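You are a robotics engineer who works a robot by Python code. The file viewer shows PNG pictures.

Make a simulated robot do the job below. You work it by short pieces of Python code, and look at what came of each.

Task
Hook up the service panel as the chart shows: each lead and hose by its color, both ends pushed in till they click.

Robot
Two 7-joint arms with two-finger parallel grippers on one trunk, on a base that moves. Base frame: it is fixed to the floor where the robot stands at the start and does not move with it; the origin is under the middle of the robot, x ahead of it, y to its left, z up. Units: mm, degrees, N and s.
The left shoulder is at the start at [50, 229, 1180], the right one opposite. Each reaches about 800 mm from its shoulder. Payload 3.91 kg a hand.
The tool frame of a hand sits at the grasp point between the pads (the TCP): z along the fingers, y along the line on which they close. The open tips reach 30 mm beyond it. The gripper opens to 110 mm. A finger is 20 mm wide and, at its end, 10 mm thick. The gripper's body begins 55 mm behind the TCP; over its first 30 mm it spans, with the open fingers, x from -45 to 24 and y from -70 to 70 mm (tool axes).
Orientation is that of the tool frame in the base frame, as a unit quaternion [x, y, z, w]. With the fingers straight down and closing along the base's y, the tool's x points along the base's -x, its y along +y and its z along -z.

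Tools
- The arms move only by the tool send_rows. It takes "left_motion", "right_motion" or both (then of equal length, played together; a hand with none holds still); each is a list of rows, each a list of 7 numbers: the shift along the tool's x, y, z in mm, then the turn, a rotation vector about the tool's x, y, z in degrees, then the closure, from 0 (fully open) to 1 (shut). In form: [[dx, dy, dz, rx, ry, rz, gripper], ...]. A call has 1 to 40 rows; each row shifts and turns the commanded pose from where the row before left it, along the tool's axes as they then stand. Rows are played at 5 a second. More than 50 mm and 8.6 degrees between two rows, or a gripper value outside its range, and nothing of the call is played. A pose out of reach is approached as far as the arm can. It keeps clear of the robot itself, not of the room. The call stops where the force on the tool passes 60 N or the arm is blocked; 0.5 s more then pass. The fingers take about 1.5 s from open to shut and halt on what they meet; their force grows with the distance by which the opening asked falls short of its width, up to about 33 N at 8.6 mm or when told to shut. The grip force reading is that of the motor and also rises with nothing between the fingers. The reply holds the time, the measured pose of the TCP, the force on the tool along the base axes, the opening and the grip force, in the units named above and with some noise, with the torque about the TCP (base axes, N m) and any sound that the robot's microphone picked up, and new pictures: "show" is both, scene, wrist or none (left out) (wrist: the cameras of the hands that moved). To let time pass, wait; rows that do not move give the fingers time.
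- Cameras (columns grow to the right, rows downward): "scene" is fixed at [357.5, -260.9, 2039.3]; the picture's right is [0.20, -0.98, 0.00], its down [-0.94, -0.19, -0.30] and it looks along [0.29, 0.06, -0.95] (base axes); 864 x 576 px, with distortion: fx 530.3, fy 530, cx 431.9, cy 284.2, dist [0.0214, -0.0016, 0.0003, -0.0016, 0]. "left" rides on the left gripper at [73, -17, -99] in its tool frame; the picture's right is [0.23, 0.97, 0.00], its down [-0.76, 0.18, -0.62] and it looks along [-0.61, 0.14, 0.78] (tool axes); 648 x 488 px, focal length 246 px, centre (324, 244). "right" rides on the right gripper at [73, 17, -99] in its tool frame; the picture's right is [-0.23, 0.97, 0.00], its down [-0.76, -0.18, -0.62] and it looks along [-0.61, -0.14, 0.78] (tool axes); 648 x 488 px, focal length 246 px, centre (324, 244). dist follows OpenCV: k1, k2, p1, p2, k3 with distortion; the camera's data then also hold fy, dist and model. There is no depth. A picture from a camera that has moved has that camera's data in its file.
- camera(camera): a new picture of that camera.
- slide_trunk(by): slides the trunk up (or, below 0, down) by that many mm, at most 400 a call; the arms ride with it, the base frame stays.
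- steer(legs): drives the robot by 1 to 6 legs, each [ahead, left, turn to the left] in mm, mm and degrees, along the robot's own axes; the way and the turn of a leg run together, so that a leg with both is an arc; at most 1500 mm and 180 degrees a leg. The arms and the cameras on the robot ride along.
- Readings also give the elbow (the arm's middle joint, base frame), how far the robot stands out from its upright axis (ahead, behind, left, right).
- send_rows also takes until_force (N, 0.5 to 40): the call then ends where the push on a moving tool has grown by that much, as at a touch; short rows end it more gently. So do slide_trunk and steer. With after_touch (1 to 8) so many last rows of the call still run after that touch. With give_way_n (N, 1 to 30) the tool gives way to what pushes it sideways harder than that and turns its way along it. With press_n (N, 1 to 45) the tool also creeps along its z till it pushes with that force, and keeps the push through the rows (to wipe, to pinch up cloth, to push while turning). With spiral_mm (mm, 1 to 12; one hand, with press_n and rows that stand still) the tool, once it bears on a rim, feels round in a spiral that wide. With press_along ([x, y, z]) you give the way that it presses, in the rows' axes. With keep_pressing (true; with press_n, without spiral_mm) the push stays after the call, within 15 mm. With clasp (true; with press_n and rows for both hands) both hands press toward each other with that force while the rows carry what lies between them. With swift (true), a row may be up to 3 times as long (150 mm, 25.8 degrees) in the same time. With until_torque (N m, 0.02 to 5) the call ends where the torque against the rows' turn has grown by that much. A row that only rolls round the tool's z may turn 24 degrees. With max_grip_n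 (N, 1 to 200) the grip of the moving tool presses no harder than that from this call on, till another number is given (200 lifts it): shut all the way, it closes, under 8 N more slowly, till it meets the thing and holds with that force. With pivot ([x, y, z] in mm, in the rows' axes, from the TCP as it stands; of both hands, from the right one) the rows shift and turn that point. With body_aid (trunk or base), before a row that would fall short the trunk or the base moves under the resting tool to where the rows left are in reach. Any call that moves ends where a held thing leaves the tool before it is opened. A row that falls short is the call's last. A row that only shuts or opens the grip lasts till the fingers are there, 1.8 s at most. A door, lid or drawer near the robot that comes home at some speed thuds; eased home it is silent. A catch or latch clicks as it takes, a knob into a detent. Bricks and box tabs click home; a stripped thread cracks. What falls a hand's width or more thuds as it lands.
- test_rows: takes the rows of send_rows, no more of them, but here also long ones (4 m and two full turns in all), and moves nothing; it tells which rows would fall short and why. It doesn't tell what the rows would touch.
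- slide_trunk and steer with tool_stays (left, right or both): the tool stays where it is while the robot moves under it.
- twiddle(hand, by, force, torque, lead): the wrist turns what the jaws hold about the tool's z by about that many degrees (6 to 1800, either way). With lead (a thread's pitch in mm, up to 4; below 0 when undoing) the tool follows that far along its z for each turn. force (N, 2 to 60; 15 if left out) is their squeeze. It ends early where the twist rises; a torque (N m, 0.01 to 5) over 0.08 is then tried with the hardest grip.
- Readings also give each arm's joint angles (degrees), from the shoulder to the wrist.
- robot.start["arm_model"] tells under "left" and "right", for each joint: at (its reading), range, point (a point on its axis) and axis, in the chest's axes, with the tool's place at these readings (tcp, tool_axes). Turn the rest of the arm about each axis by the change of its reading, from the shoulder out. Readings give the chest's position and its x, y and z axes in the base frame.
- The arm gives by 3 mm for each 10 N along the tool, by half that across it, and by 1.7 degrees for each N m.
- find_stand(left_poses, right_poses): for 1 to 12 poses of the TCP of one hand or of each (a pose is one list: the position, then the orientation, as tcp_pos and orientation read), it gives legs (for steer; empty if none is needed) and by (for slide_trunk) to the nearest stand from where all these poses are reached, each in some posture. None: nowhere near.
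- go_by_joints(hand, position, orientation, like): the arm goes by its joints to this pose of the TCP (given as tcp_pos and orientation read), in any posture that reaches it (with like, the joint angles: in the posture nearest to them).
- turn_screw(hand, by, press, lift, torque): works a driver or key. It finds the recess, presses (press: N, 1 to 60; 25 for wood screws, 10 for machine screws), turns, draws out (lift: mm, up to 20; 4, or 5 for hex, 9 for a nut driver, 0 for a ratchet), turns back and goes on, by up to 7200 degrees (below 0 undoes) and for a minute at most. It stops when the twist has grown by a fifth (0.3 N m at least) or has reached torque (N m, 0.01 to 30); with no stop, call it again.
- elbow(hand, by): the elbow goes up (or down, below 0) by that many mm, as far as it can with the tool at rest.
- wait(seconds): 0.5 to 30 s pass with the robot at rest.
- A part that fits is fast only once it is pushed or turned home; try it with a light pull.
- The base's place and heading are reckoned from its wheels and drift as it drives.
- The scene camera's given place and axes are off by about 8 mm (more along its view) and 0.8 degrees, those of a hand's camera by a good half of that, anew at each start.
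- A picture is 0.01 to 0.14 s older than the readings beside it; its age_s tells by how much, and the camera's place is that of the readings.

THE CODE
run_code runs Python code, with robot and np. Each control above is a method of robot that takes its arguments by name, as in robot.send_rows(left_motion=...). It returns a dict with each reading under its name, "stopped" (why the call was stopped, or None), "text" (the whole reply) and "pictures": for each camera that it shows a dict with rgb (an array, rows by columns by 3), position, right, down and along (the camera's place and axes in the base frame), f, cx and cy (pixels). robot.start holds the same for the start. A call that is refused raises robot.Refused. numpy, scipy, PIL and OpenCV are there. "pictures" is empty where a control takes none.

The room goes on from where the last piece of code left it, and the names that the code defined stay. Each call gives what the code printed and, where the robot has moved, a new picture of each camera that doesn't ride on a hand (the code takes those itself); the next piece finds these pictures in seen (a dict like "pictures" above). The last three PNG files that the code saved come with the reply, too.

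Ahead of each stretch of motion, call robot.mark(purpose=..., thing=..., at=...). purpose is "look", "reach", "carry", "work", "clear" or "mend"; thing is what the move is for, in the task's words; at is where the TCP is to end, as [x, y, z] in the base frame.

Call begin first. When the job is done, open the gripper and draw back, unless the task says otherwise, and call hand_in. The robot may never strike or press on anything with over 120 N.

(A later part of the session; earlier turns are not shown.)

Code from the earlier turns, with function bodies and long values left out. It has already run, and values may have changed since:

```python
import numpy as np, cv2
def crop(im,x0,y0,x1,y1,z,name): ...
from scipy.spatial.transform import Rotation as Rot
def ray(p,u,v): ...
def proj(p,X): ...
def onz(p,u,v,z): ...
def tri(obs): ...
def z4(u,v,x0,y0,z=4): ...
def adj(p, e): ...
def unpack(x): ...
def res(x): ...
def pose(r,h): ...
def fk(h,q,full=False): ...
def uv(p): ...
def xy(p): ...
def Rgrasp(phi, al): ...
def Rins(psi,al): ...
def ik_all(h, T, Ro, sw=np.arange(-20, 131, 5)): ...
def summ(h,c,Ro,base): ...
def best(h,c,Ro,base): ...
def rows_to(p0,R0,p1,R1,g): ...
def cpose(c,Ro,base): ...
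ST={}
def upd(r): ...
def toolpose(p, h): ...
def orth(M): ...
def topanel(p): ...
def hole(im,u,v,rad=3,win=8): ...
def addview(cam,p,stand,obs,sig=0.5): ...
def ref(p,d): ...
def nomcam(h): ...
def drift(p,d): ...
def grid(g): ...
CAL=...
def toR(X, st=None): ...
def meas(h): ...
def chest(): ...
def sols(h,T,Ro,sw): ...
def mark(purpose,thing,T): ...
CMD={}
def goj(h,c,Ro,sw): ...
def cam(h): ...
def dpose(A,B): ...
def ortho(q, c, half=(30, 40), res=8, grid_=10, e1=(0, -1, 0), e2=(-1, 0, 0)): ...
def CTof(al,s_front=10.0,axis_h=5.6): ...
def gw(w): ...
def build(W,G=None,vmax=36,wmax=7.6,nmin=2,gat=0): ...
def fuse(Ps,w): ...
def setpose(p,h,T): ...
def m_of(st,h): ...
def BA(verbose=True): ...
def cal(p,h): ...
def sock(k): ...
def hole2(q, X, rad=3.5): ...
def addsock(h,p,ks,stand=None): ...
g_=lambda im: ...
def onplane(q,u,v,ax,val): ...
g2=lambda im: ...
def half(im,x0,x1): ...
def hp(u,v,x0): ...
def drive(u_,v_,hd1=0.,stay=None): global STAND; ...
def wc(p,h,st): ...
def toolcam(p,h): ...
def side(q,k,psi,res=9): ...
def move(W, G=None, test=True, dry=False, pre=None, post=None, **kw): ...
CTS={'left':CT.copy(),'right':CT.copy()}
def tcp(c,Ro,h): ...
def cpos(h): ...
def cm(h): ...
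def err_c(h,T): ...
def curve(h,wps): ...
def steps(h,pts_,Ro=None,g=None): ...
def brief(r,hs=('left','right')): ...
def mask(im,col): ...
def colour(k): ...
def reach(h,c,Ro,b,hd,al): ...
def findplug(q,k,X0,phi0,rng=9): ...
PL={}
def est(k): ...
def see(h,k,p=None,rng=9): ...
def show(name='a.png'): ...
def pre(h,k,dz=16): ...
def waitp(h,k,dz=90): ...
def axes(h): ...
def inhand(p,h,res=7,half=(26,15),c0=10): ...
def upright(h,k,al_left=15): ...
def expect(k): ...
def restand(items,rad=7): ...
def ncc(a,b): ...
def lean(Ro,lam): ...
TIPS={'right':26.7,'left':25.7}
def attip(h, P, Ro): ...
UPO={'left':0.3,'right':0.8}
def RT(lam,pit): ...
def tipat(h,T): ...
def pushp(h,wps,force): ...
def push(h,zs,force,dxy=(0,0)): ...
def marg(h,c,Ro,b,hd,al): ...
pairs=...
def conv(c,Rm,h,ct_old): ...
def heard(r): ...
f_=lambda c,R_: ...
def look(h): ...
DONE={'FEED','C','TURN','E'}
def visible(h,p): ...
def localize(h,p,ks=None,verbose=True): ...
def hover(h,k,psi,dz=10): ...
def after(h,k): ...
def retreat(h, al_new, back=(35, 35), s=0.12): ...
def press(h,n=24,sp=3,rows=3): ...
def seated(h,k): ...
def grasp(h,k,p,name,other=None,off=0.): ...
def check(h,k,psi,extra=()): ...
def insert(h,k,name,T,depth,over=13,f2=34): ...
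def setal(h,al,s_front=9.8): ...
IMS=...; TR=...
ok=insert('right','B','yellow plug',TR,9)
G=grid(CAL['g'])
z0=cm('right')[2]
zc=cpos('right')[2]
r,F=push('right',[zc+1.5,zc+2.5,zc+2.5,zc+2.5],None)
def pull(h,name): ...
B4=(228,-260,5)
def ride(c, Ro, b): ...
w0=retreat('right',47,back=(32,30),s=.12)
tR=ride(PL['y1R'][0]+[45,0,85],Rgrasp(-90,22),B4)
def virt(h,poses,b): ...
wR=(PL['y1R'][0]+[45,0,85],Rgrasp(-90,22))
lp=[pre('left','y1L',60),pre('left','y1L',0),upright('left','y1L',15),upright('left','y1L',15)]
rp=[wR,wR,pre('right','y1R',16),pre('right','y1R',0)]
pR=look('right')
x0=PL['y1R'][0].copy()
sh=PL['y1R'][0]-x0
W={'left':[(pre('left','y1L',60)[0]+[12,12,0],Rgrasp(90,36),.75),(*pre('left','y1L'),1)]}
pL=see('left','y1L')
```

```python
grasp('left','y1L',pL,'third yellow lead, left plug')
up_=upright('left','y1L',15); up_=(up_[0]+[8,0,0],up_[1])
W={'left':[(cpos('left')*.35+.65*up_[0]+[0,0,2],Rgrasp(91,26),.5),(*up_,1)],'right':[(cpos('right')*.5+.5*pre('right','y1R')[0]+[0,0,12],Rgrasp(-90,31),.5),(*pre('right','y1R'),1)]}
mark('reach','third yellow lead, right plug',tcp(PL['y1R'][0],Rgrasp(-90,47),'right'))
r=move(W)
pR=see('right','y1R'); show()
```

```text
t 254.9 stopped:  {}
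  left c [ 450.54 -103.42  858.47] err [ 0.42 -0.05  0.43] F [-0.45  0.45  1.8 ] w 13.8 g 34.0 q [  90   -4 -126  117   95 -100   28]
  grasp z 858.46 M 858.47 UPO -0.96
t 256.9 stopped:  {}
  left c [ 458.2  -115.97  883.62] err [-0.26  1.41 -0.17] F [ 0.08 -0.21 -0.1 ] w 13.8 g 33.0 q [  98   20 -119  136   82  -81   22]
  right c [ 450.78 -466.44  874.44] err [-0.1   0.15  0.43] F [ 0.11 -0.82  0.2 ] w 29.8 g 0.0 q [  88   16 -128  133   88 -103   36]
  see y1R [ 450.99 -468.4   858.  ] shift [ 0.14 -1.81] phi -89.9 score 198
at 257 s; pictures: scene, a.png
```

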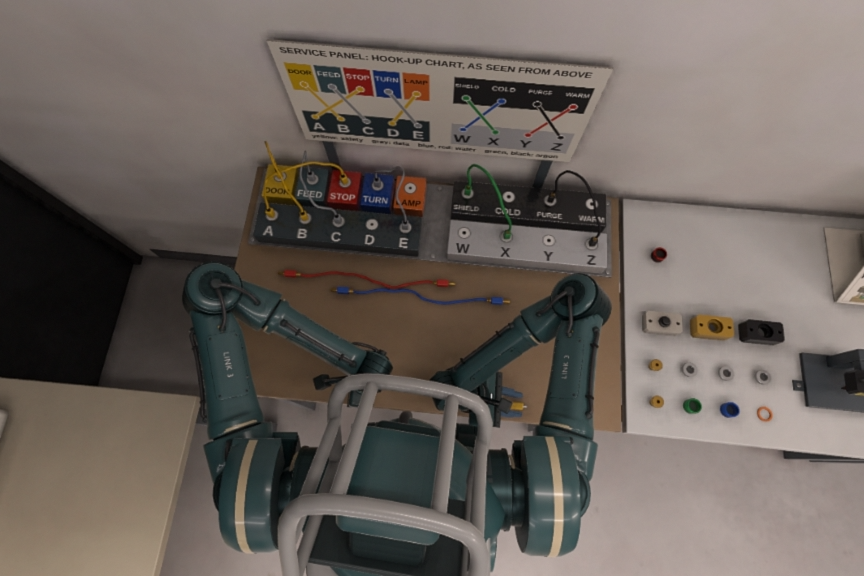

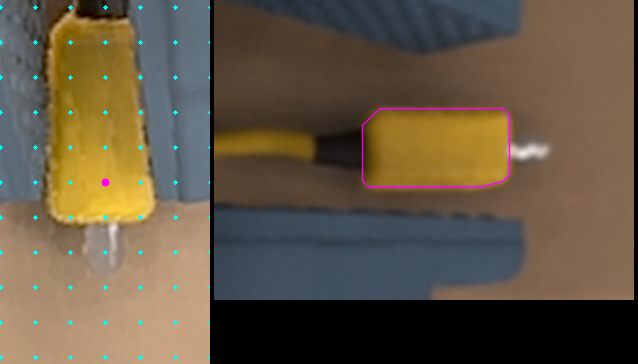

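```python
UPO['left']=-0.3
grasp('right','y1R',pR,'third yellow lead, right plug')
c1,Ro=hover('right','LAMP',234,11)
W={'left':[([520,-122,935],Rgrasp(97,0),.2),([735,-100,1020],Rins(155,47),.52),([812,-97,1018],Rins(172,47),.78),([829,-98,985],Rins(175,47),1)],
   'right':[([505,-450,925],Rgrasp(-94,20),.2),([730,-335,1020],Rins(245,62),.52),([915,-208,1015],Ro,.78),(c1+[-1,-3,30],Ro,.93),(c1,Ro,1)]}
mark('carry','third yellow lead to LAMP and D',tcp(c1,Ro,'right'))
r=move(W)
pR=look('right'); pL=look('left'); print(visible('left',pL),visible('right',pR))
restand([('right',pR,['LAMP']),('left',pL,['D']+[k for k in visible('left',pL) if k=='W'])])
TR,qR=localize('right',pR,['LAMP']); print(tipat('right',TR)-sock('LAMP')); IMS+=[g_(side(qR,'LAMP',234,res=7))]; show()
IMS+=[pL['rgb'],pR['rgb']]; show('b.png')
```

```text
t 258.4 stopped:  {}
  right c [ 451.04 -468.09  858.33] err [-0.03  0.31  0.33] F [ 0.06  0.6  -0.2 ] w 13.8 g 33.2 q [  86   16 -129  131   86 -102   35]
  grasp z 857.71 M 858.33 UPO -0.21
t 265.0 stopped:  {}
  left c [828.73 -97.92 983.73] err [-0.24  0.27 -1.26] F [-1.63  0.78 -0.1 ] w 13.7 g 33.4 q [  94   35 -102   99   51  -58   69]
  right c [ 940.7  -178.86  927.38] err [-0.02 -0.65 -0.73] F [-0.06 -0.6  -0.6 ] w 13.8 g 32.7 q [ 80   5 -89  37 101 -41 -26]
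['LAMP', 'D'] ['D']
  drift [-0.44 -2.18 -0.08] n 2 rms px 0.02
  loc right ['LAMP'] max res px 0.00 c true-cmd [ 0.06 -0.21 -0.24] sd [0.35 0.45 0.96]
[1.3  0.7  9.19]
at 265 s; pictures: scene, a.png, b.png
```

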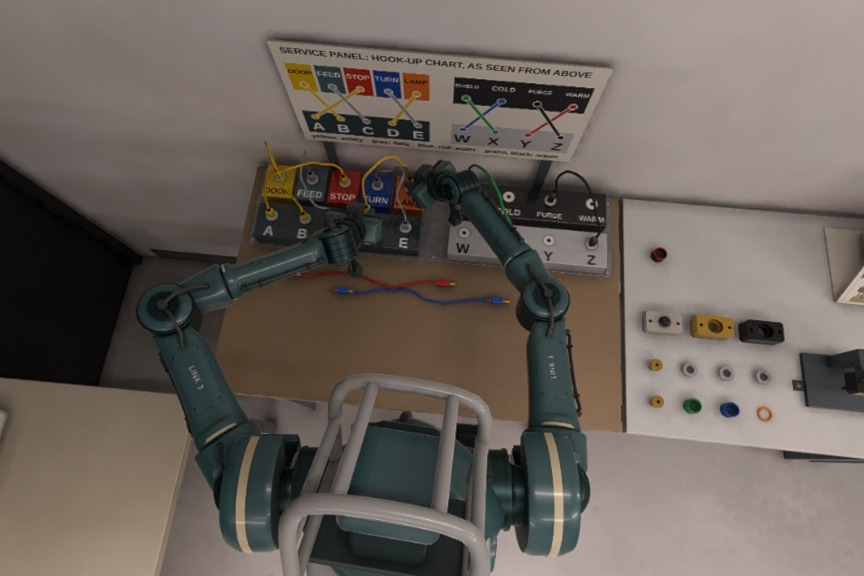

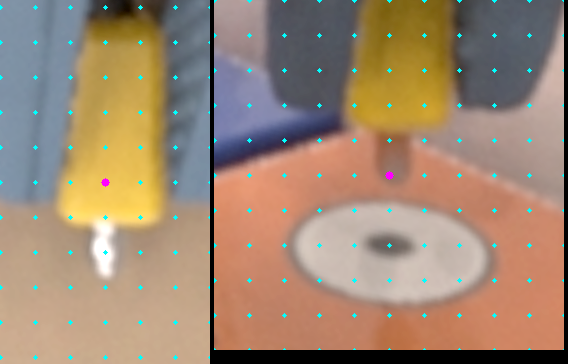

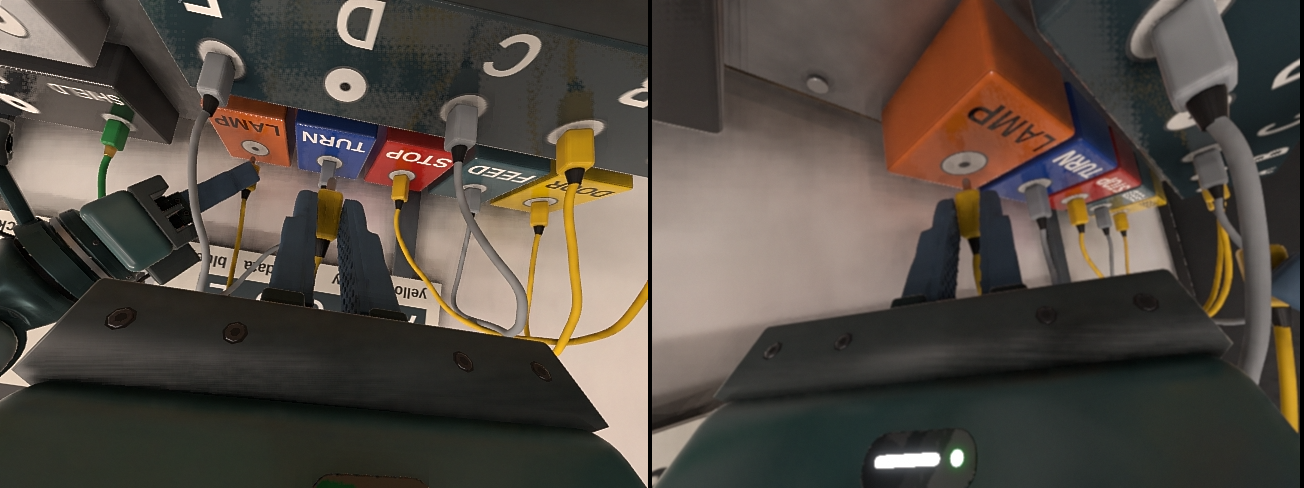

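```python
def cross(o,p,k,h,T,ks):
    _,q=localize(o,p,ks,verbose=False); d=sock(k)-q['position']; a=np.degrees(np.arctan2(d[1],d[0]))+180
    e=np.array([np.cos(np.radians(a+90)),np.sin(np.radians(a+90)),0]); print('  cross: e',e,'model offset along e %.2f'%((tipat(h,T)-sock(k))@e))
    IMS.append(g_(ortho(q,sock(k)+[0,0,8],half=(18,20),res=11,grid_=2,e1=e,e2=(0,0,-1))))
cross('left',pL,'LAMP','right',TR,['D','LAMP']); show()
```

```text
cross: e [-0.29 -0.96  0.  ] model offset along e -1.05
at 265 s; pictures: a.png
```

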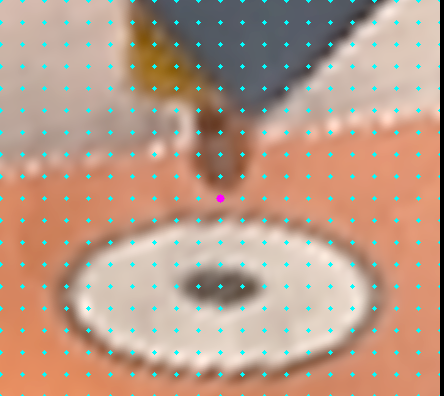

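```python
TR=(TR[0]+[-.7,-.8,0],TR[1])
ok=insert('right','LAMP','yellow plug',TR,9); print(ok)
IMS.append(cv2.resize(g_(cam('right')['rgb'])[140:260,265:385],None,fx=2.9,fy=2.9,interpolation=cv2.INTER_CUBIC))
if ok:
    est('blL'); est('blR'); w0=retreat('right',47,back=(32,34),s=.13)
    c1,Ro=hover('left','D',175)
    W={'right':[w0,([860,-270,1010],Rins(236,50),.35),([745,-365,1000],Rins(255,80),.6),(pre('right','blR',55)[0]+[4,4,0],Rgrasp(-90,38),.88),(*pre('right','blR'),1)],
       'left':[(cpos('left')+[0,0,-1],Ro,.3),(c1+[0,0,12],Ro,.8),(c1,Ro,1)]}
    mark('clear','yellow plug in LAMP',tcp(*W['right'][-1][:2],'right'))
    r=move(W,pre={'right':gw(30)})
    pL=look('left'); print(visible('left',pL)); TL,qL=localize('left',pL,['D']); print(tipat('left',TL)-sock('D')); IMS+=[g_(side(qL,'D',175,res=7)),pL['rgb']]
show()
```

```text
push right t 266.4 cmd [ 940.32 -177.88  912.31] meas [ 940.28 -178.44  915.58] F [-1.6  -0.83  4.7 ] Tq [ 0.1  -0.01  0.  ] heard None 
  entry: lag 3.4 force 4.7
  push right t 268.2 cmd [ 940.32 -177.88  895.31] meas [ 940.22 -179.36  908.73] F [-5.29 -3.35 19.9 ] Tq [0.15 0.01 0.09] heard snap 
  depth 8.6
  push right t 269.7 cmd [ 940.32 -177.88  911.33] meas [ 941.3  -178.27  908.6 ] F [ 0.3   0.87 -6.2 ] Tq [-0.07  0.02  0.01] heard None 
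  pull: moved -0.1, force -6.2 -> holds
True
t 276.1 stopped:  {}
  right c [ 687.56 -412.21  874.33] err [ 0.16 -0.73  0.33] F [0.29 0.77 0.3 ] w 29.8 g 0.0 q [  92   10 -125   84   87 -102  -12]
  left c [835.17 -96.83 929.01] err [0.92 2.38 2.14] F [ 0.1  -0.01  0.6 ] w 13.7 g 33.2 q [  86   33 -104   95   43  -54   73]
[]
  loc left ['D'] max res px 0.01 c true-cmd [-0.39 -1.24 -0.98] sd [0.35 0.47 0.98]
[ 0.39  0.88 10.23]
at 276 s; pictures: scene, a.png
```

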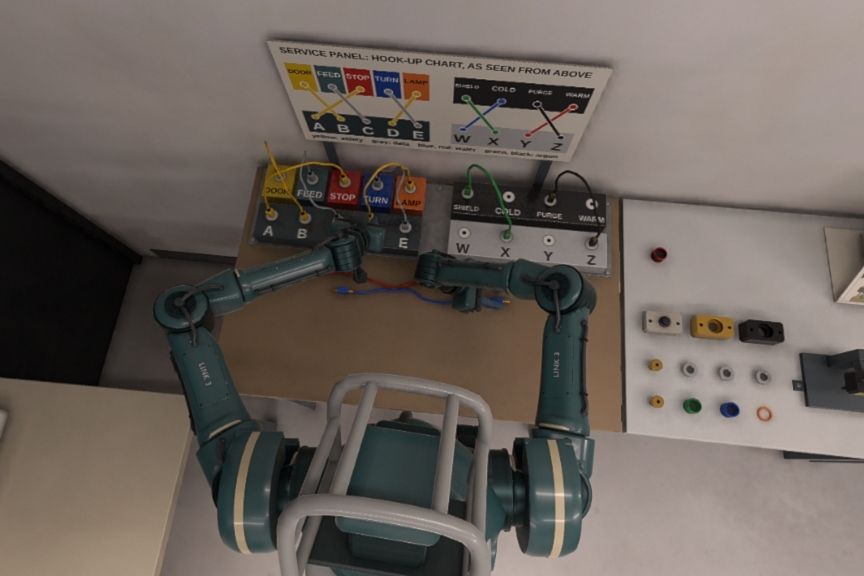

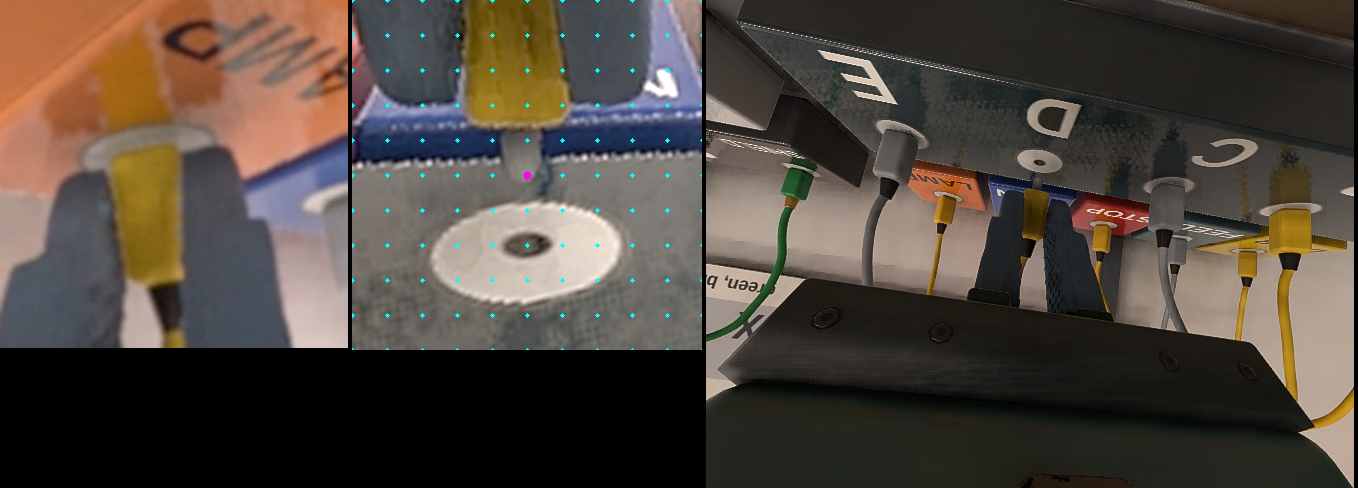

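```python
def insert(h,k,name,T,depth,over=13,f2=30):
    S_=sock(k); d=S_-tipat(h,T); zc=cpos(h)[2]; ztouch=zc+d[2]; zhome=ztouch-depth
    mark('work',name+' into '+k,CMD[h][0]+d-[0,0,depth])
    z1=max(ztouch+3,zc-3.5); ze=ztouch-6.0
    r,F=push(h,list(np.linspace(z1,ze+.5,int(np.ceil((z1-ze)/3.0))+1))+[ze],None,d[:2])
    lag=(cm(h)[2]+toolpose(topanel(cam(h)),h)[0][2]+(CMD[h][1]@CTS[h])[2])/2-ze; print('  entry: lag %.1f force %.1f'%(lag,F[2]))
    if heard(r): pass
    elif lag>4.7 and F[2]>6.5:
        print('  on the rim: feeling'); r,F=press(h); CMD[h]=meas(h)
        if not heard(r): print('  NO CLICK YET'); return False
    else:
        z=cpos(h)[2]; r,F=push(h,list(np.linspace(z,zhome-over,int(np.ceil((z-zhome+over)/2.8))+1)[1:]),f2); print('  depth %.1f'%(ztouch-cm(h)[2]))
        if not heard(r): print('  NO CLICK YET'); return False
    ok=pull(h,name+' in '+k)
    if ok: DONE.add(k)
    return ok
ok=insert('left','D','yellow plug',TL,9); print(ok)
IMS.append(cv2.resize(g_(cam('left')['rgb'])[140:260,265:385],None,fx=2.9,fy=2.9,interpolation=cv2.INTER_CUBIC))
pR=see('right','blR'); show()
```

```text
push left t 277.6 cmd [834.7  -98.03 911.88] meas [835.54 -99.26 914.46] F [-1.04  0.62  4.8 ] Tq [ 0.02 -0.09  0.01] heard None 
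  entry: lag 3.1 force 4.8
  push left t 279.1 cmd [834.7  -98.03 895.88] meas [833.51 -97.9  908.03] F [-4.16  2.46 20.  ] Tq [ 0.06 -0.14  0.06] heard snap 
  depth 9.8
  push left t 280.4 cmd [834.7  -98.03 910.63] meas [836.21 -98.95 909.47] F [ 0.24  0.38 -1.7 ] Tq [0.01 0.03 0.01] heard None 
  pull: moved 1.4, force -1.7 -> NOT SURE
False
  see blR [ 686.65 -410.88  858.  ] shift [-0.74  0.6 ] phi -87.2 score 162
at 280 s; pictures: scene, a.png
```

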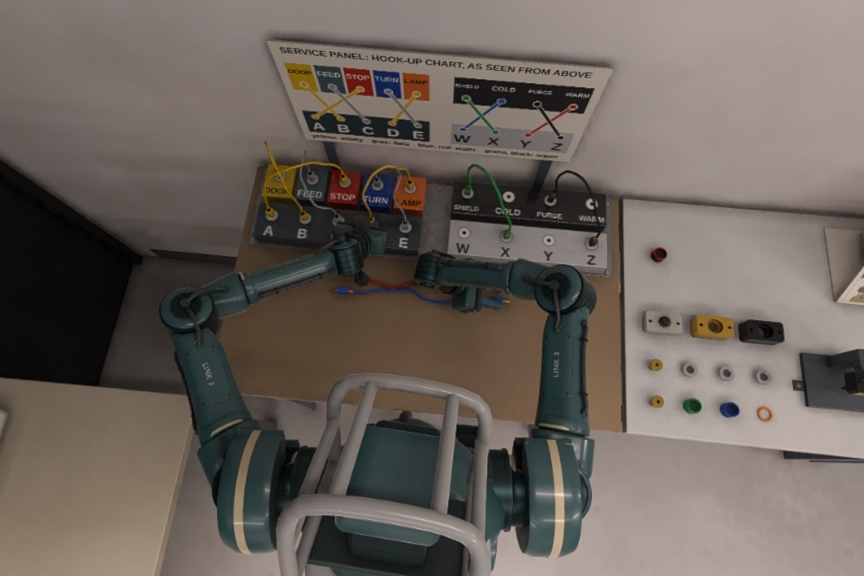

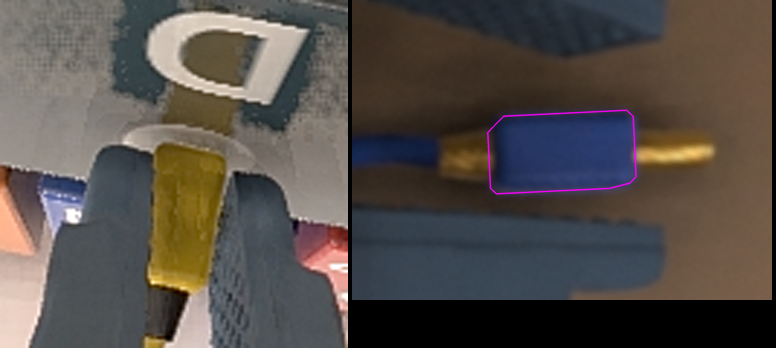

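```python
z0=cm('left')[2]; zc=cpos('left')[2]
r,F=push('left',[zc+1.2,zc+2,zc+2,zc+2],None); print(cm('left')[2]-z0)
assert F[2]<-2.5 and cm('left')[2]-z0<1.5
DONE.add('D')
def pull(h,name):
    z0=cm(h)[2]; zc=cpos(h)[2]; Fz=uv(ST[h+'_ft_force'])[2]; mark('work','light pull on the '+name,CMD[h][0]+[0,0,2])
    z1=z0+3.2 if z0-zc>4 else zc+(Fz+5)/1.5
    n=max(3,int(np.ceil((z1-zc)/4))); zs=list(zc+(z1-zc)*np.sin(np.linspace(0,np.pi/2,n+1)[1:]))+[z1,z1]
    r,F=push(h,zs,None); ok=F[2]<-2 and cm(h)[2]-z0<1.8
    print('  pull: moved %.1f, force %.1f ->'%(cm(h)[2]-z0,F[2]),'holds' if ok else 'NOT SURE'); return ok
pR=see('right','blR',rng=3); IMS.clear()
grasp('right','blR',pR,'blue hose, right plug',other=gw(30))
CMD['left']=meas('left'); w0=retreat('left',47,back=(32,28),s=.15)
up_=upright('right','blR',12); up_=(up_[0]+[-6,0,0],up_[1])
W={'left':[w0,([725,-70,975],Rins(130,80),.5),(pre('left','blL',50)[0]+[6,0,0],Rgrasp(91,37),.88),(*pre('left','blL'),1)],
   'right':[(cpos('right')*.5+.5*up_[0]+[0,0,2],Rgrasp(-88,29),.22),(*up_,.45),(*up_,1)]}
mark('reach','blue hose, left plug',tcp(PL['blL'][0],Rgrasp(90,47),'left'))
r=move(W)
pL=see('left','blL'); show()
```

```text
push left t 281.3 cmd [834.7  -98.03 912.63] meas [836.2  -98.85 909.54] F [-1.77  0.39 -8.5 ] Tq [-0.    0.18  0.02] heard None 
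0.06640473279071557
  see blR [ 686.51 -410.79  858.  ] shift [-0.14  0.09] phi -87.4 score 159
t 283.7 stopped:  {}
  right c [ 686.82 -409.16  858.09] err [0.32 1.58 0.13] F [-0.32 -0.17  0.3 ] w 13.8 g 32.5 q [  91    9 -126   84   84 -100  -12]
  grasp z 857.36 M 858.09 UPO 0.14
t 288.8 stopped:  {}
  left c [675.92 -47.35 875.87] err [-0.    0.49  1.83] F [-0.46  0.35  0.1 ] w 29.9 g 0.1 q [  94    7 -125   85   83 -100  -17]
  right c [ 680.4  -397.18  885.2 ] err [ 0.62 -0.4   0.29] F [-0.07  0.31  0.6 ] w 13.8 g 33.0 q [  98   34 -115  103   88  -80  -19]
  see blL [675.32 -47.37 858.  ] shift [-0.27  0.51] phi 87.0 score 151
at 289 s; pictures: scene, a.png
```

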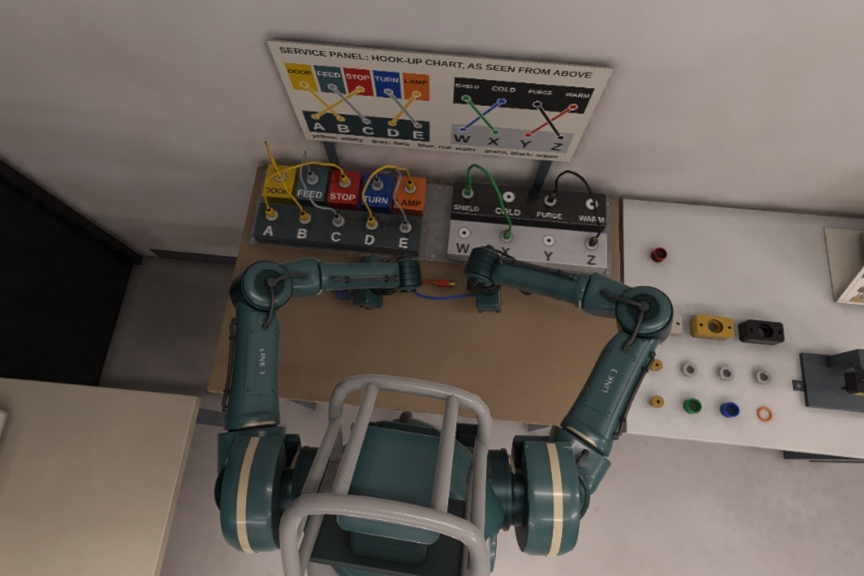

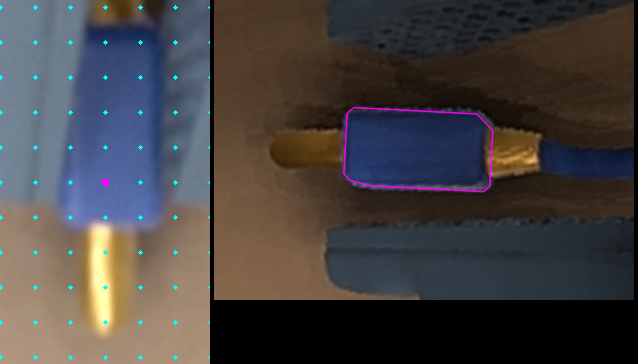

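```python
grasp('left','blL',pL,'blue hose, left plug')
TIPS.update(left=29.3,right=30.3)
c1,Ro=hover('right','COLD',223,11)
W={'left':[([668,-95,930],Rgrasp(95,17),.2),([725,-285,1020],Rins(150,55),.52),([808,-315,1020],Rins(163,47),.78),([829,-318,990],Rins(165,47),1)],
   'right':[([680,-400,940],Rgrasp(-98,-5),.2),([765,-535,1022],Rins(226,47),.52),([915,-444,1020],Ro,.78),(c1+[-2,-2,30],Ro,.93),(c1,Ro,1)]}
mark('carry','blue hose to COLD and W',tcp(c1,Ro,'right'))
r=move(W)
pR=look('right'); pL=look('left'); print(visible('left',pL),visible('right',pR))
restand([('right',pR,['COLD']),('left',pL,['W'])])
TR,qR=localize('right',pR,['COLD']); print(tipat('right',TR)-sock('COLD')); IMS+=[g_(side(qR,'COLD',223,res=7))]; cross('left',pL,'COLD','right',TR,['W','COLD']); show()
IMS+=[pL['rgb'],pR['rgb']]; show('b.png')
```

```text
t 290.3 stopped:  {}
  left c [674.54 -48.33 857.5 ] err [-0.84 -0.92 -0.47] F [ 1.   -1.01 -0.5 ] w 14.0 g 33.0 q [  92    6 -126   85   80  -99  -18]
  grasp z 857.93 M 857.50 UPO -0.43
t 297.4 stopped:  {}
  left c [ 829.93 -317.21  991.88] err [0.94 0.96 1.84] F [ 0.3  -0.94  0.  ] w 13.9 g 33.4 q [  94    3 -101   80   55  -59   71]
  right c [ 942.33 -419.66  936.12] err [ 0.97 -1.41  0.47] F [ 0.56 -0.36 -0.6 ] w 13.8 g 32.8 q [ 85  40 -98  63 109 -37 -25]
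['COLD', 'W', 'Y'] ['COLD', 'W']
  drift [-1.22 -2.18 -0.15] n 2 rms px 0.03
  loc right ['COLD'] max res px 0.01 c true-cmd [ 0.34 -0.43  0.06] sd [0.36 0.49 0.94]
[ 0.62 -1.03 11.19]
  cross: e [-0.43 -0.9   0.  ] model offset along e 0.66
at 297 s; pictures: scene, a.png, b.png
```

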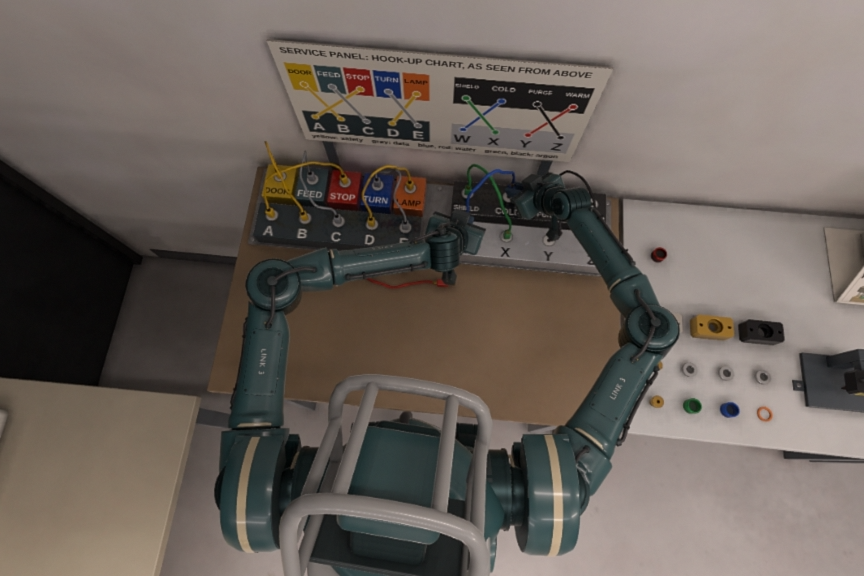

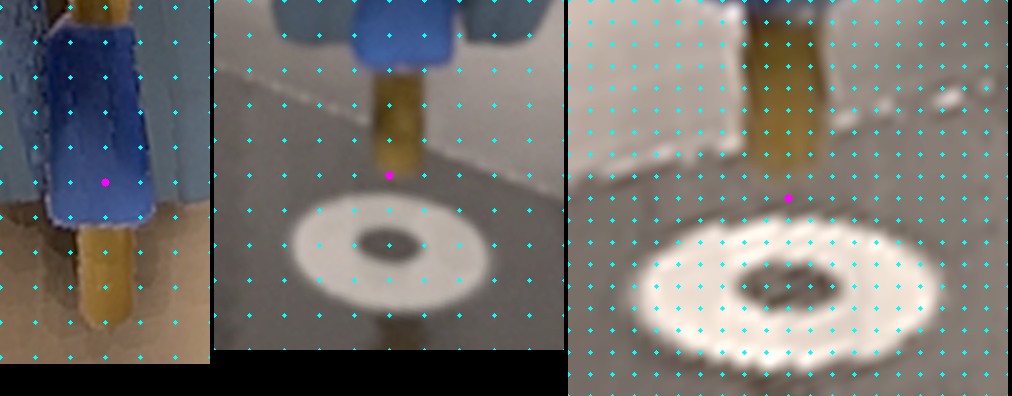

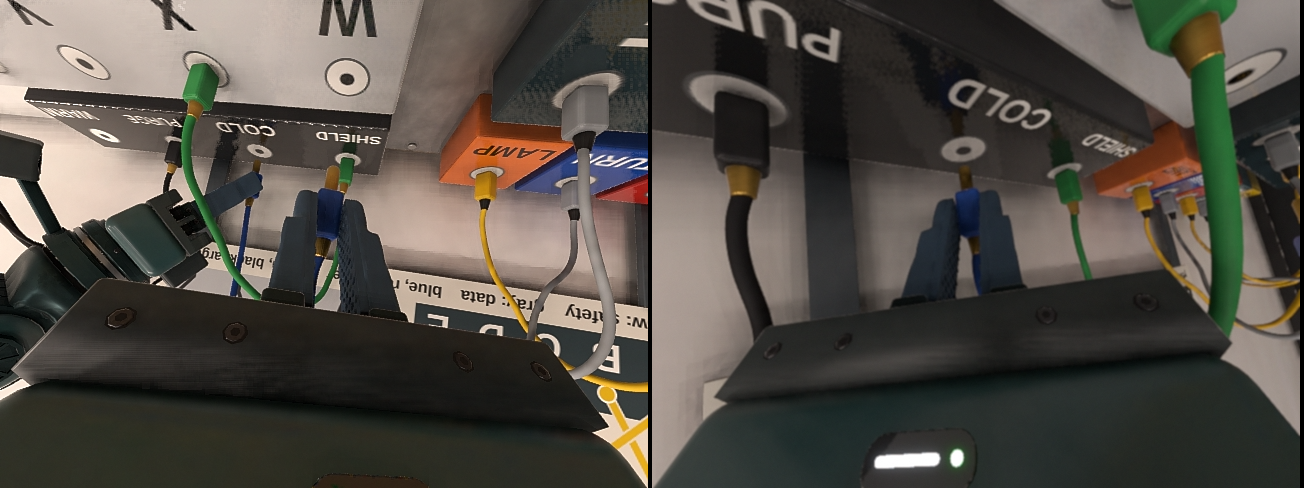

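```python
TR=(TR[0]+[.85,.6,0],TR[1])
ok=insert('right','COLD','blue plug',TR,15.5); print(ok)
IMS.append(cv2.resize(g_(cam('right')['rgb'])[140:260,265:385],None,fx=2.9,fy=2.9,interpolation=cv2.INTER_CUBIC))
if ok:
    est('rdL'); est('rdR'); w0=retreat('right',42,back=(32,36),s=.17)
    c1,Ro=hover('left','W',165)
    W={'right':[w0,([850,-505,1015],Rins(223,48),.48),([770,-545,1015],Rins(235,62),.72),([720,-500,985],Rgrasp(-97,-2),1)],
       'left':[(cpos('left')+[0,0,-1],Ro,.25),(c1+[0,0,12],Ro,.78),(c1,Ro,1)]}
    mark('clear','blue plug in COLD',tcp(*W['right'][-1][:2],'right'))
    r=move(W,pre={'right':gw(30)})
    pL=look('left'); print(visible('left',pL)); TL,qL=localize('left',pL,['W']+[k for k in visible('left',pL) if k=='Y']); print(tipat('left',TL)-sock('W')); IMS+=[g_(side(qL,'W',165,res=7)),pL['rgb']]
show()
```

```text
push right t 298.9 cmd [ 941.04 -418.18  918.52] meas [ 940.6  -418.36  919.96] F [ 0.16 -0.42  2.3 ] Tq [ 0.03  0.01 -0.03] heard None 
  entry: lag 1.6 force 2.3
  push right t 301.0 cmd [ 941.04 -418.18  896.02] meas [ 940.12 -419.17  908.67] F [-5.06 -3.07 18.8 ] Tq [0.11 0.02 0.03] heard snap 
  depth 15.8
  push right t 302.3 cmd [ 941.04 -418.18  911.87] meas [ 940.43 -418.95  908.69] F [ 3.6   0.72 -5.  ] Tq [-0.01 -0.11 -0.08] heard None 
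  pull: moved 0.0, force -5.0 -> holds
True
t 308.1 stopped:  {}
  right c [ 719.91 -500.54  986.31] err [-0.19 -0.38  1.33] F [ 0.04 -1.51  0.2 ] w 29.7 g 0.1 q [ 103   57 -104  100   97  -84  -36]
  left c [ 835.05 -318.89  932.92] err [-1.21 -0.09 -0.7 ] F [-0.06  0.41 -0.5 ] w 13.9 g 33.0 q [  87    1 -104   75   48  -56   73]
['Y']
  loc left ['W', 'Y'] max res px 0.06 c true-cmd [ 1.54  0.12 -0.2 ] sd [0.42 0.37 0.54]
[0.63 0.19 8.17]
at 308 s; pictures: scene, a.png
```

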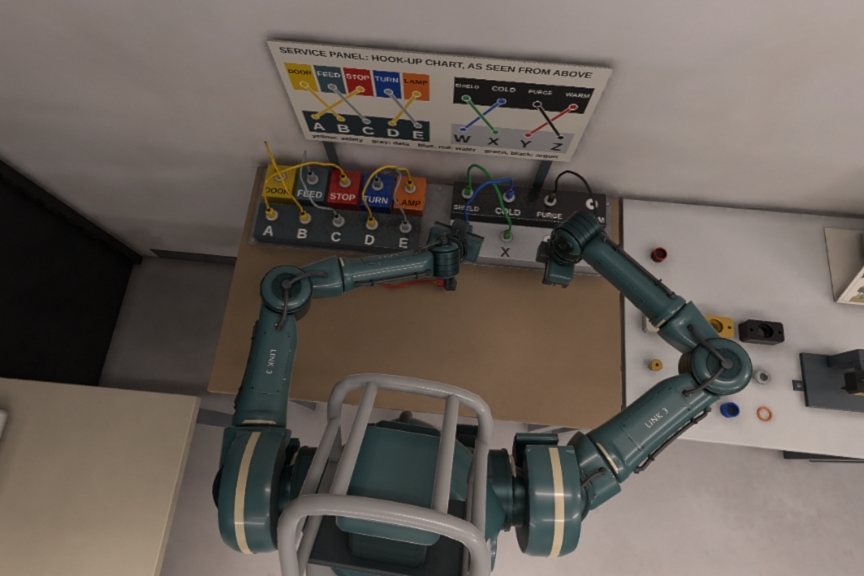

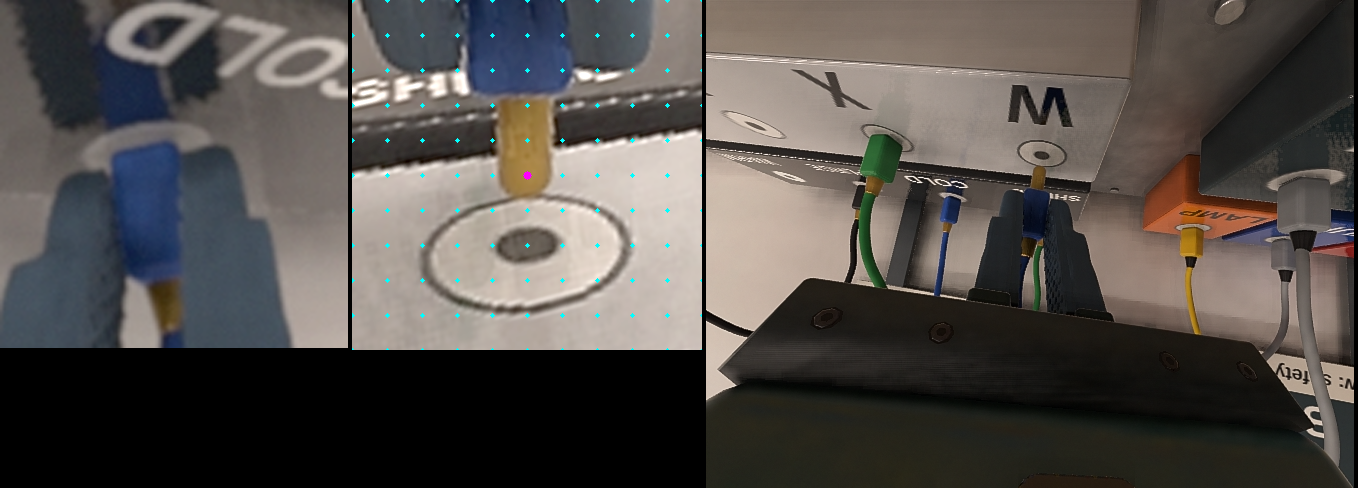

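```python
ok=insert('left','W','blue plug',TL,15.5); print(ok)
IMS.append(cv2.resize(g_(cam('left')['rgb'])[140:260,265:385],None,fx=2.9,fy=2.9,interpolation=cv2.INTER_CUBIC)); show()
def chain(h,poses):
    Ps=[CMD[h]]+[(np.asarray(c,float)-Ro@CTof(44,9.8,6.5),Ro) for c,Ro in poses]
    return [[float(a) for a in rows_to(*Ps[i],*Ps[i+1],.7)[0]] for i in range(len(poses))]
XL,XR=PL['rdL'][0],PL['rdR'][0]
lp=[([740,-250,990],Rins(150,55)),(XL+[0,0,16],Rgrasp(91,44)),(XL,Rgrasp(91,44)),(XL+[0,-14,27],Rgrasp(91,12)),(XL+[0,-14,27],Rgrasp(91,12))]
rp=[([720,-500,985],Rgrasp(-97,-2)),(XR+[0,-30,100],Rgrasp(-90,10)),(XR+[0,-30,100],Rgrasp(-90,10)),(XR+[0,0,16],Rgrasp(-90,42)),(XR,Rgrasp(-90,42))]
print(robot.test_rows(left_motion=chain('left',lp),right_motion=chain('right',rp))['text'])
print(reach('right',XR,Rgrasp(-90,42),(229,-257),4.9,42),reach('right',XR,Rgrasp(-90,38),(229,-257),4.9,38),reach('left',XL,Rgrasp(90,44),(229,-257),4.9,44))
```

```text
push left t 309.5 cmd [ 834.73 -318.78  917.84] meas [ 834.27 -317.19  920.56] F [-0.34 -0.37  2.7 ] Tq [-0.03 -0.01  0.04] heard None 
  entry: lag 2.2 force 2.7
  push left t 311.6 cmd [ 834.73 -318.78  895.34] meas [ 833.79 -319.48  907.68] F [-1.54  1.58 21.4 ] Tq [-0.05 -0.11  0.01] heard snap 
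  depth 16.2
  push left t 312.9 cmd [ 834.73 -318.78  910.88] meas [ 835.11 -319.02  907.78] F [ 1.8 -1.  -4.2] Tq [-0.05  0.1  -0.05] heard None 
  pull: moved 0.1, force -4.2 -> holds
True
every row is in reach
(11, 120, [87, -12, -124, 52, 94, -101, -22]) (13, 120, [89, -10, -124, 56, 95, -98, -21]) (20, 120, [94, 25, -127, 85, 72, -92, -30])
at 313 s; pictures: scene, a.png
```

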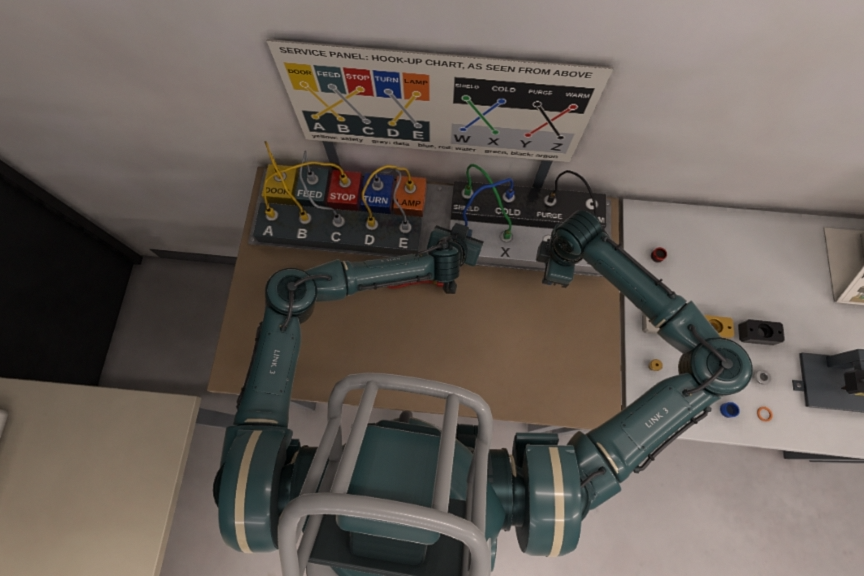

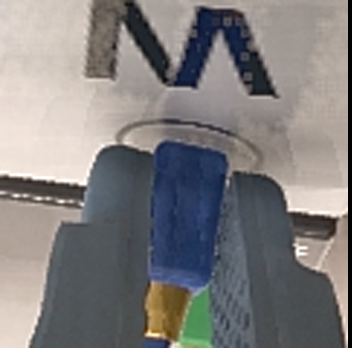

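```python
w0=retreat('left',47,back=(32,30),s=.1)
wR=(XR+[0,-30,100],Rgrasp(-90,10))
W={'left':[w0,([735,-225,990],Rins(140,65),.33),([705,-10,965],Rgrasp(97,15),.72),(pre('left','rdL',48)[0]+[0,-8,0],Rgrasp(92,40),.91),(pre('left','rdL')[0],Rgrasp(91,47),1)],
   'right':[(cpos('right')+[0,2,0],CMD['right'][1],.35),(*wR,1)]}
mark('reach','red hose, left plug',tcp(XL,Rgrasp(91,47),'left'))
r=move(W,pre={'left':gw(30)})
pL=see('left','rdL'); pR=see('right','rdR'); show()
```

```text
t 318.5 stopped:  {}
  left c [704.29  82.8  875.18] err [-0.34  0.51  1.13] F [ 0.32  0.17 -0.5 ] w 29.7 g 0.1 q [  93   24 -126   84   72  -96  -30]
  right c [ 717.37 -309.43  957.97] err [-0.95  1.1  -0.05] F [-0.27  0.33  0.  ] w 29.7 g 0.0 q [  98   20 -104   87   95  -89  -20]
  see rdL [706.07  83.49 858.  ] shift [1.45 1.26] phi 94.1 score 203
  see rdR [ 717.23 -278.46  858.  ] shift [-1.25  1.92] phi -87.4 score 208
at 319 s; pictures: scene, a.png
```

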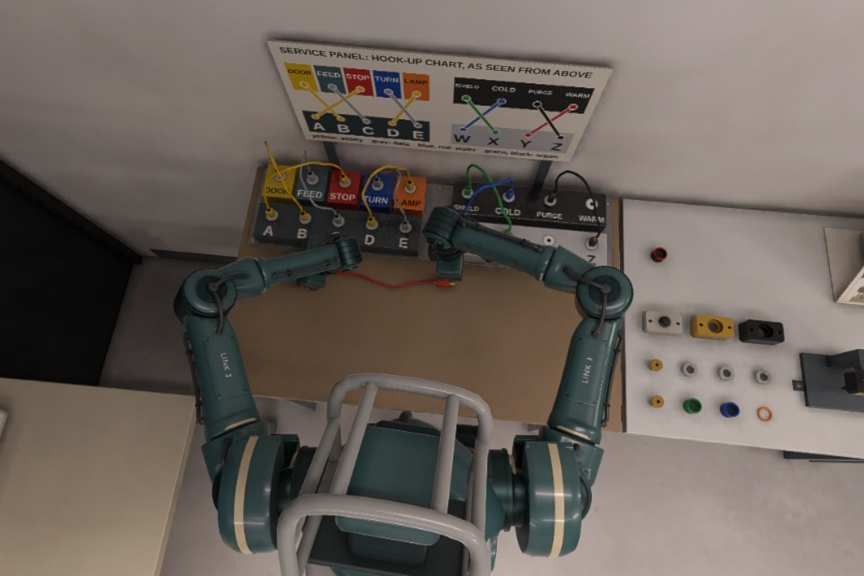

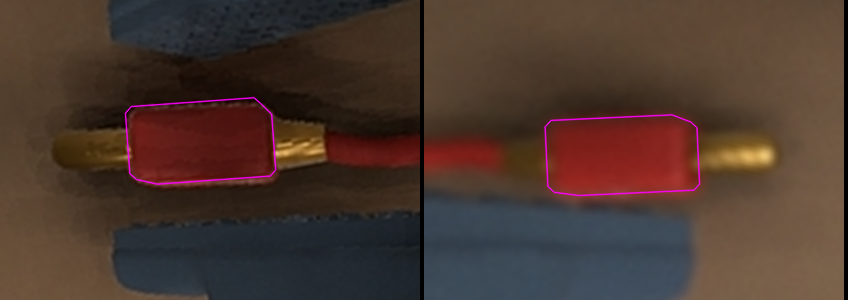

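```python
PL['rdL']=(PL['rdL'][0]+[-.4,0,0],92.5); PL['rdR']=(PL['rdR'][0],-89.)
grasp('left','rdL',pL,'red hose, left plug')
up_=upright('left','rdL',12)
W={'left':[(cpos('left')*.35+.65*up_[0]+[0,0,2],Rgrasp(92,24),.5),(*up_,1)],'right':[(cpos('right')*.5+.5*pre('right','rdR')[0]+[0,0,10],Rgrasp(-90,24),.5),(*pre('right','rdR'),1)]}
mark('reach','red hose, right plug',tcp(PL['rdR'][0],Rgrasp(-90,42),'right'))
r=move(W)
pR=see('right','rdR'); show()
G=grid(CAL['g'])
for b in((225,-430,0),(225,-430,-4),(240,-415,-4),(250,-405,-2),(215,-438,-8)):
    print(b,round(np.hypot(452-b[0],-645-b[1])),reach('left',G['Y']+[0,0,15],Rins(160,47),b[:2],b[2],47),reach('right',G['WARM']+[0,0,15],Rins(226,42),b[:2],b[2],42))
```

```text
t 320.0 stopped:  {}
  left c [705.71  84.48 858.88] err [0.01 0.94 0.83] F [-0.35 -0.46 -0.5 ] w 13.7 g 32.8 q [  92   23 -126   82   72  -95  -30]
  grasp z 859.10 M 858.88 UPO -1.60
t 322.0 stopped:  {}
  left c [705.21  69.32 885.2 ] err [-1.07 -0.17  0.29] F [ 0.53 -0.66 -0.7 ] w 13.7 g 32.7 q [  95   44 -113   90   85  -79  -45]
  right c [ 718.05 -279.32  875.81] err [ 0.81 -0.99  1.91] F [ 0.47  0.65 -0.7 ] w 29.7 g 0.1 q [  87  -11 -118   54   88 -105  -22]
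  see rdR [ 718.57 -283.14  858.  ] shift [ 1.34 -4.68] phi -91.0 score 201
(225, -430, 0) 313 (28, 80, [74, 5, -88, 74, 38, -61, 61]) (47, 50, [60, 25, -43, 49, 80, -56, -44])
(225, -430, -4) 313 (33, 80, [73, 10, -88, 79, 36, -63, 64]) (38, 40, [62, 16, -37, 40, 74, -58, -50])
(240, -415, -4) 313 (32, 80, [73, 9, -88, 80, 35, -65, 66]) (45, 50, [61, 22, -45, 47, 81, -56, -47])
(250, -405, -2) 314 (28, 80, [74, 5, -89, 79, 35, -65, 67]) (53, 60, [61, 31, -52, 55, 88, -53, -43])
(215, -438, -8) 315 (40, 80, [73, 17, -86, 83, 36, -64, 64]) None
at 322 s; pictures: scene, a.png
```

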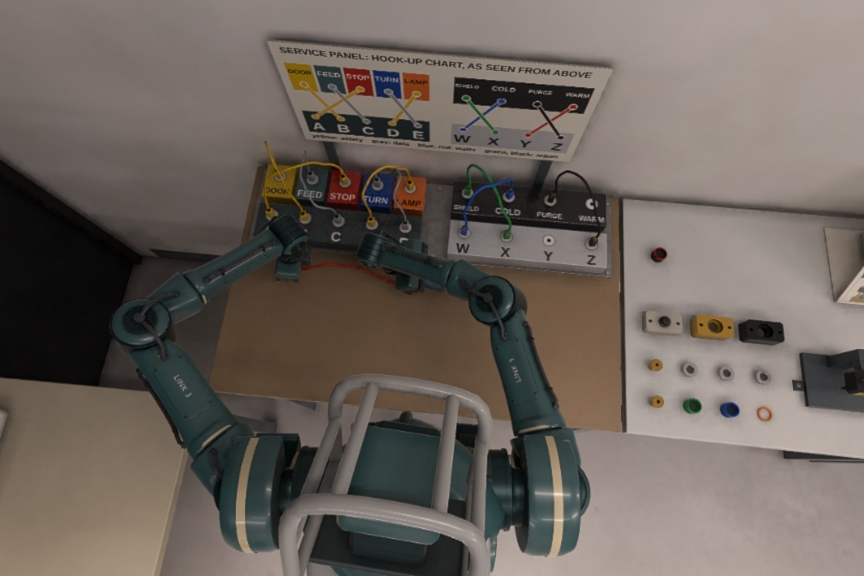

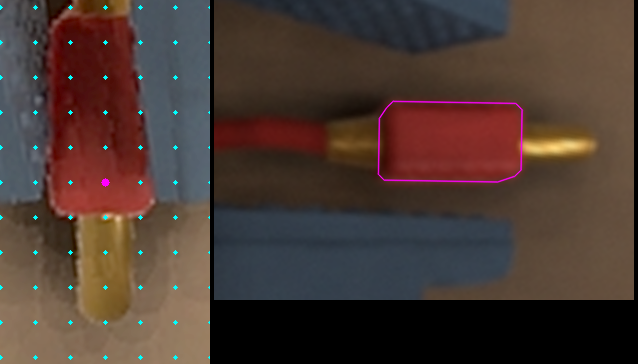

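```python
grasp('right','rdR',pR,'red hose, right plug')
TIPS.update(left=28.5,right=29.3)
W={'left':[([700,35,940],Rgrasp(100,-5),.33),([715,-140,1005],Rins(155,47),1)],
   'right':[([714,-282,930],Rgrasp(-93,15),.33),([735,-380,1005],Rins(225,42),1)]}
mark('carry','red hose to WARM and Y',tcp(sock('WARM')+[0,0,40],Rins(228,42),'right'))
r=move(W)
r=drive(238,-410,-2)
pL=look('left'); pR=look('right'); print(visible('left',pL),visible('right',pR))
IMS+=[pL['rgb'],pR['rgb']]; show()
restand([('left',pL,['Y']),('right',pR,['Y'])])
S3=cam('scene'); crop(g_(S3['rgb']),440,140,640,270,5,'b.png')
```

```text
t 323.5 stopped:  {}
  right c [ 718.2  -282.47  856.94] err [-0.46  0.71 -1.09] F [-0.1  -0.89  1.6 ] w 13.8 g 32.7 q [  84  -11 -119   51   87 -104  -22]
  grasp z 857.01 M 856.94 UPO 0.49
t 327.3 stopped:  {}
  left c [ 716.21 -139.26 1005.82] err [1.2  0.88 0.74] F [-0.2  -0.88 -0.5 ] w 13.7 g 32.4 q [ 95  46 -99 124  53 -57  60]
  right c [ 735.5  -381.91 1004.79] err [ 0.54 -1.95 -0.21] F [-0.02  0.71 -1.  ] w 13.8 g 33.2 q [ 90  68 -96 124  68 -40  26]
chest [ 239.13 -407.11 1180.7 ] -2.076827027488982 None 329.6
left [  21.91 -207.57    0.24   -0.29    0.     -6.65] [ 95.  46. -99. 124.  53. -57.  61.]
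right [  -9.03 -211.34    0.19   -0.03    0.22   -6.82] [ 90.  68. -96. 124.  68. -40.  26.]
[] ['Y']
  drift [ 0.94 -1.8  -0.13] n 2 rms px 0.05
at 330 s; pictures: scene, a.png, b.png
```

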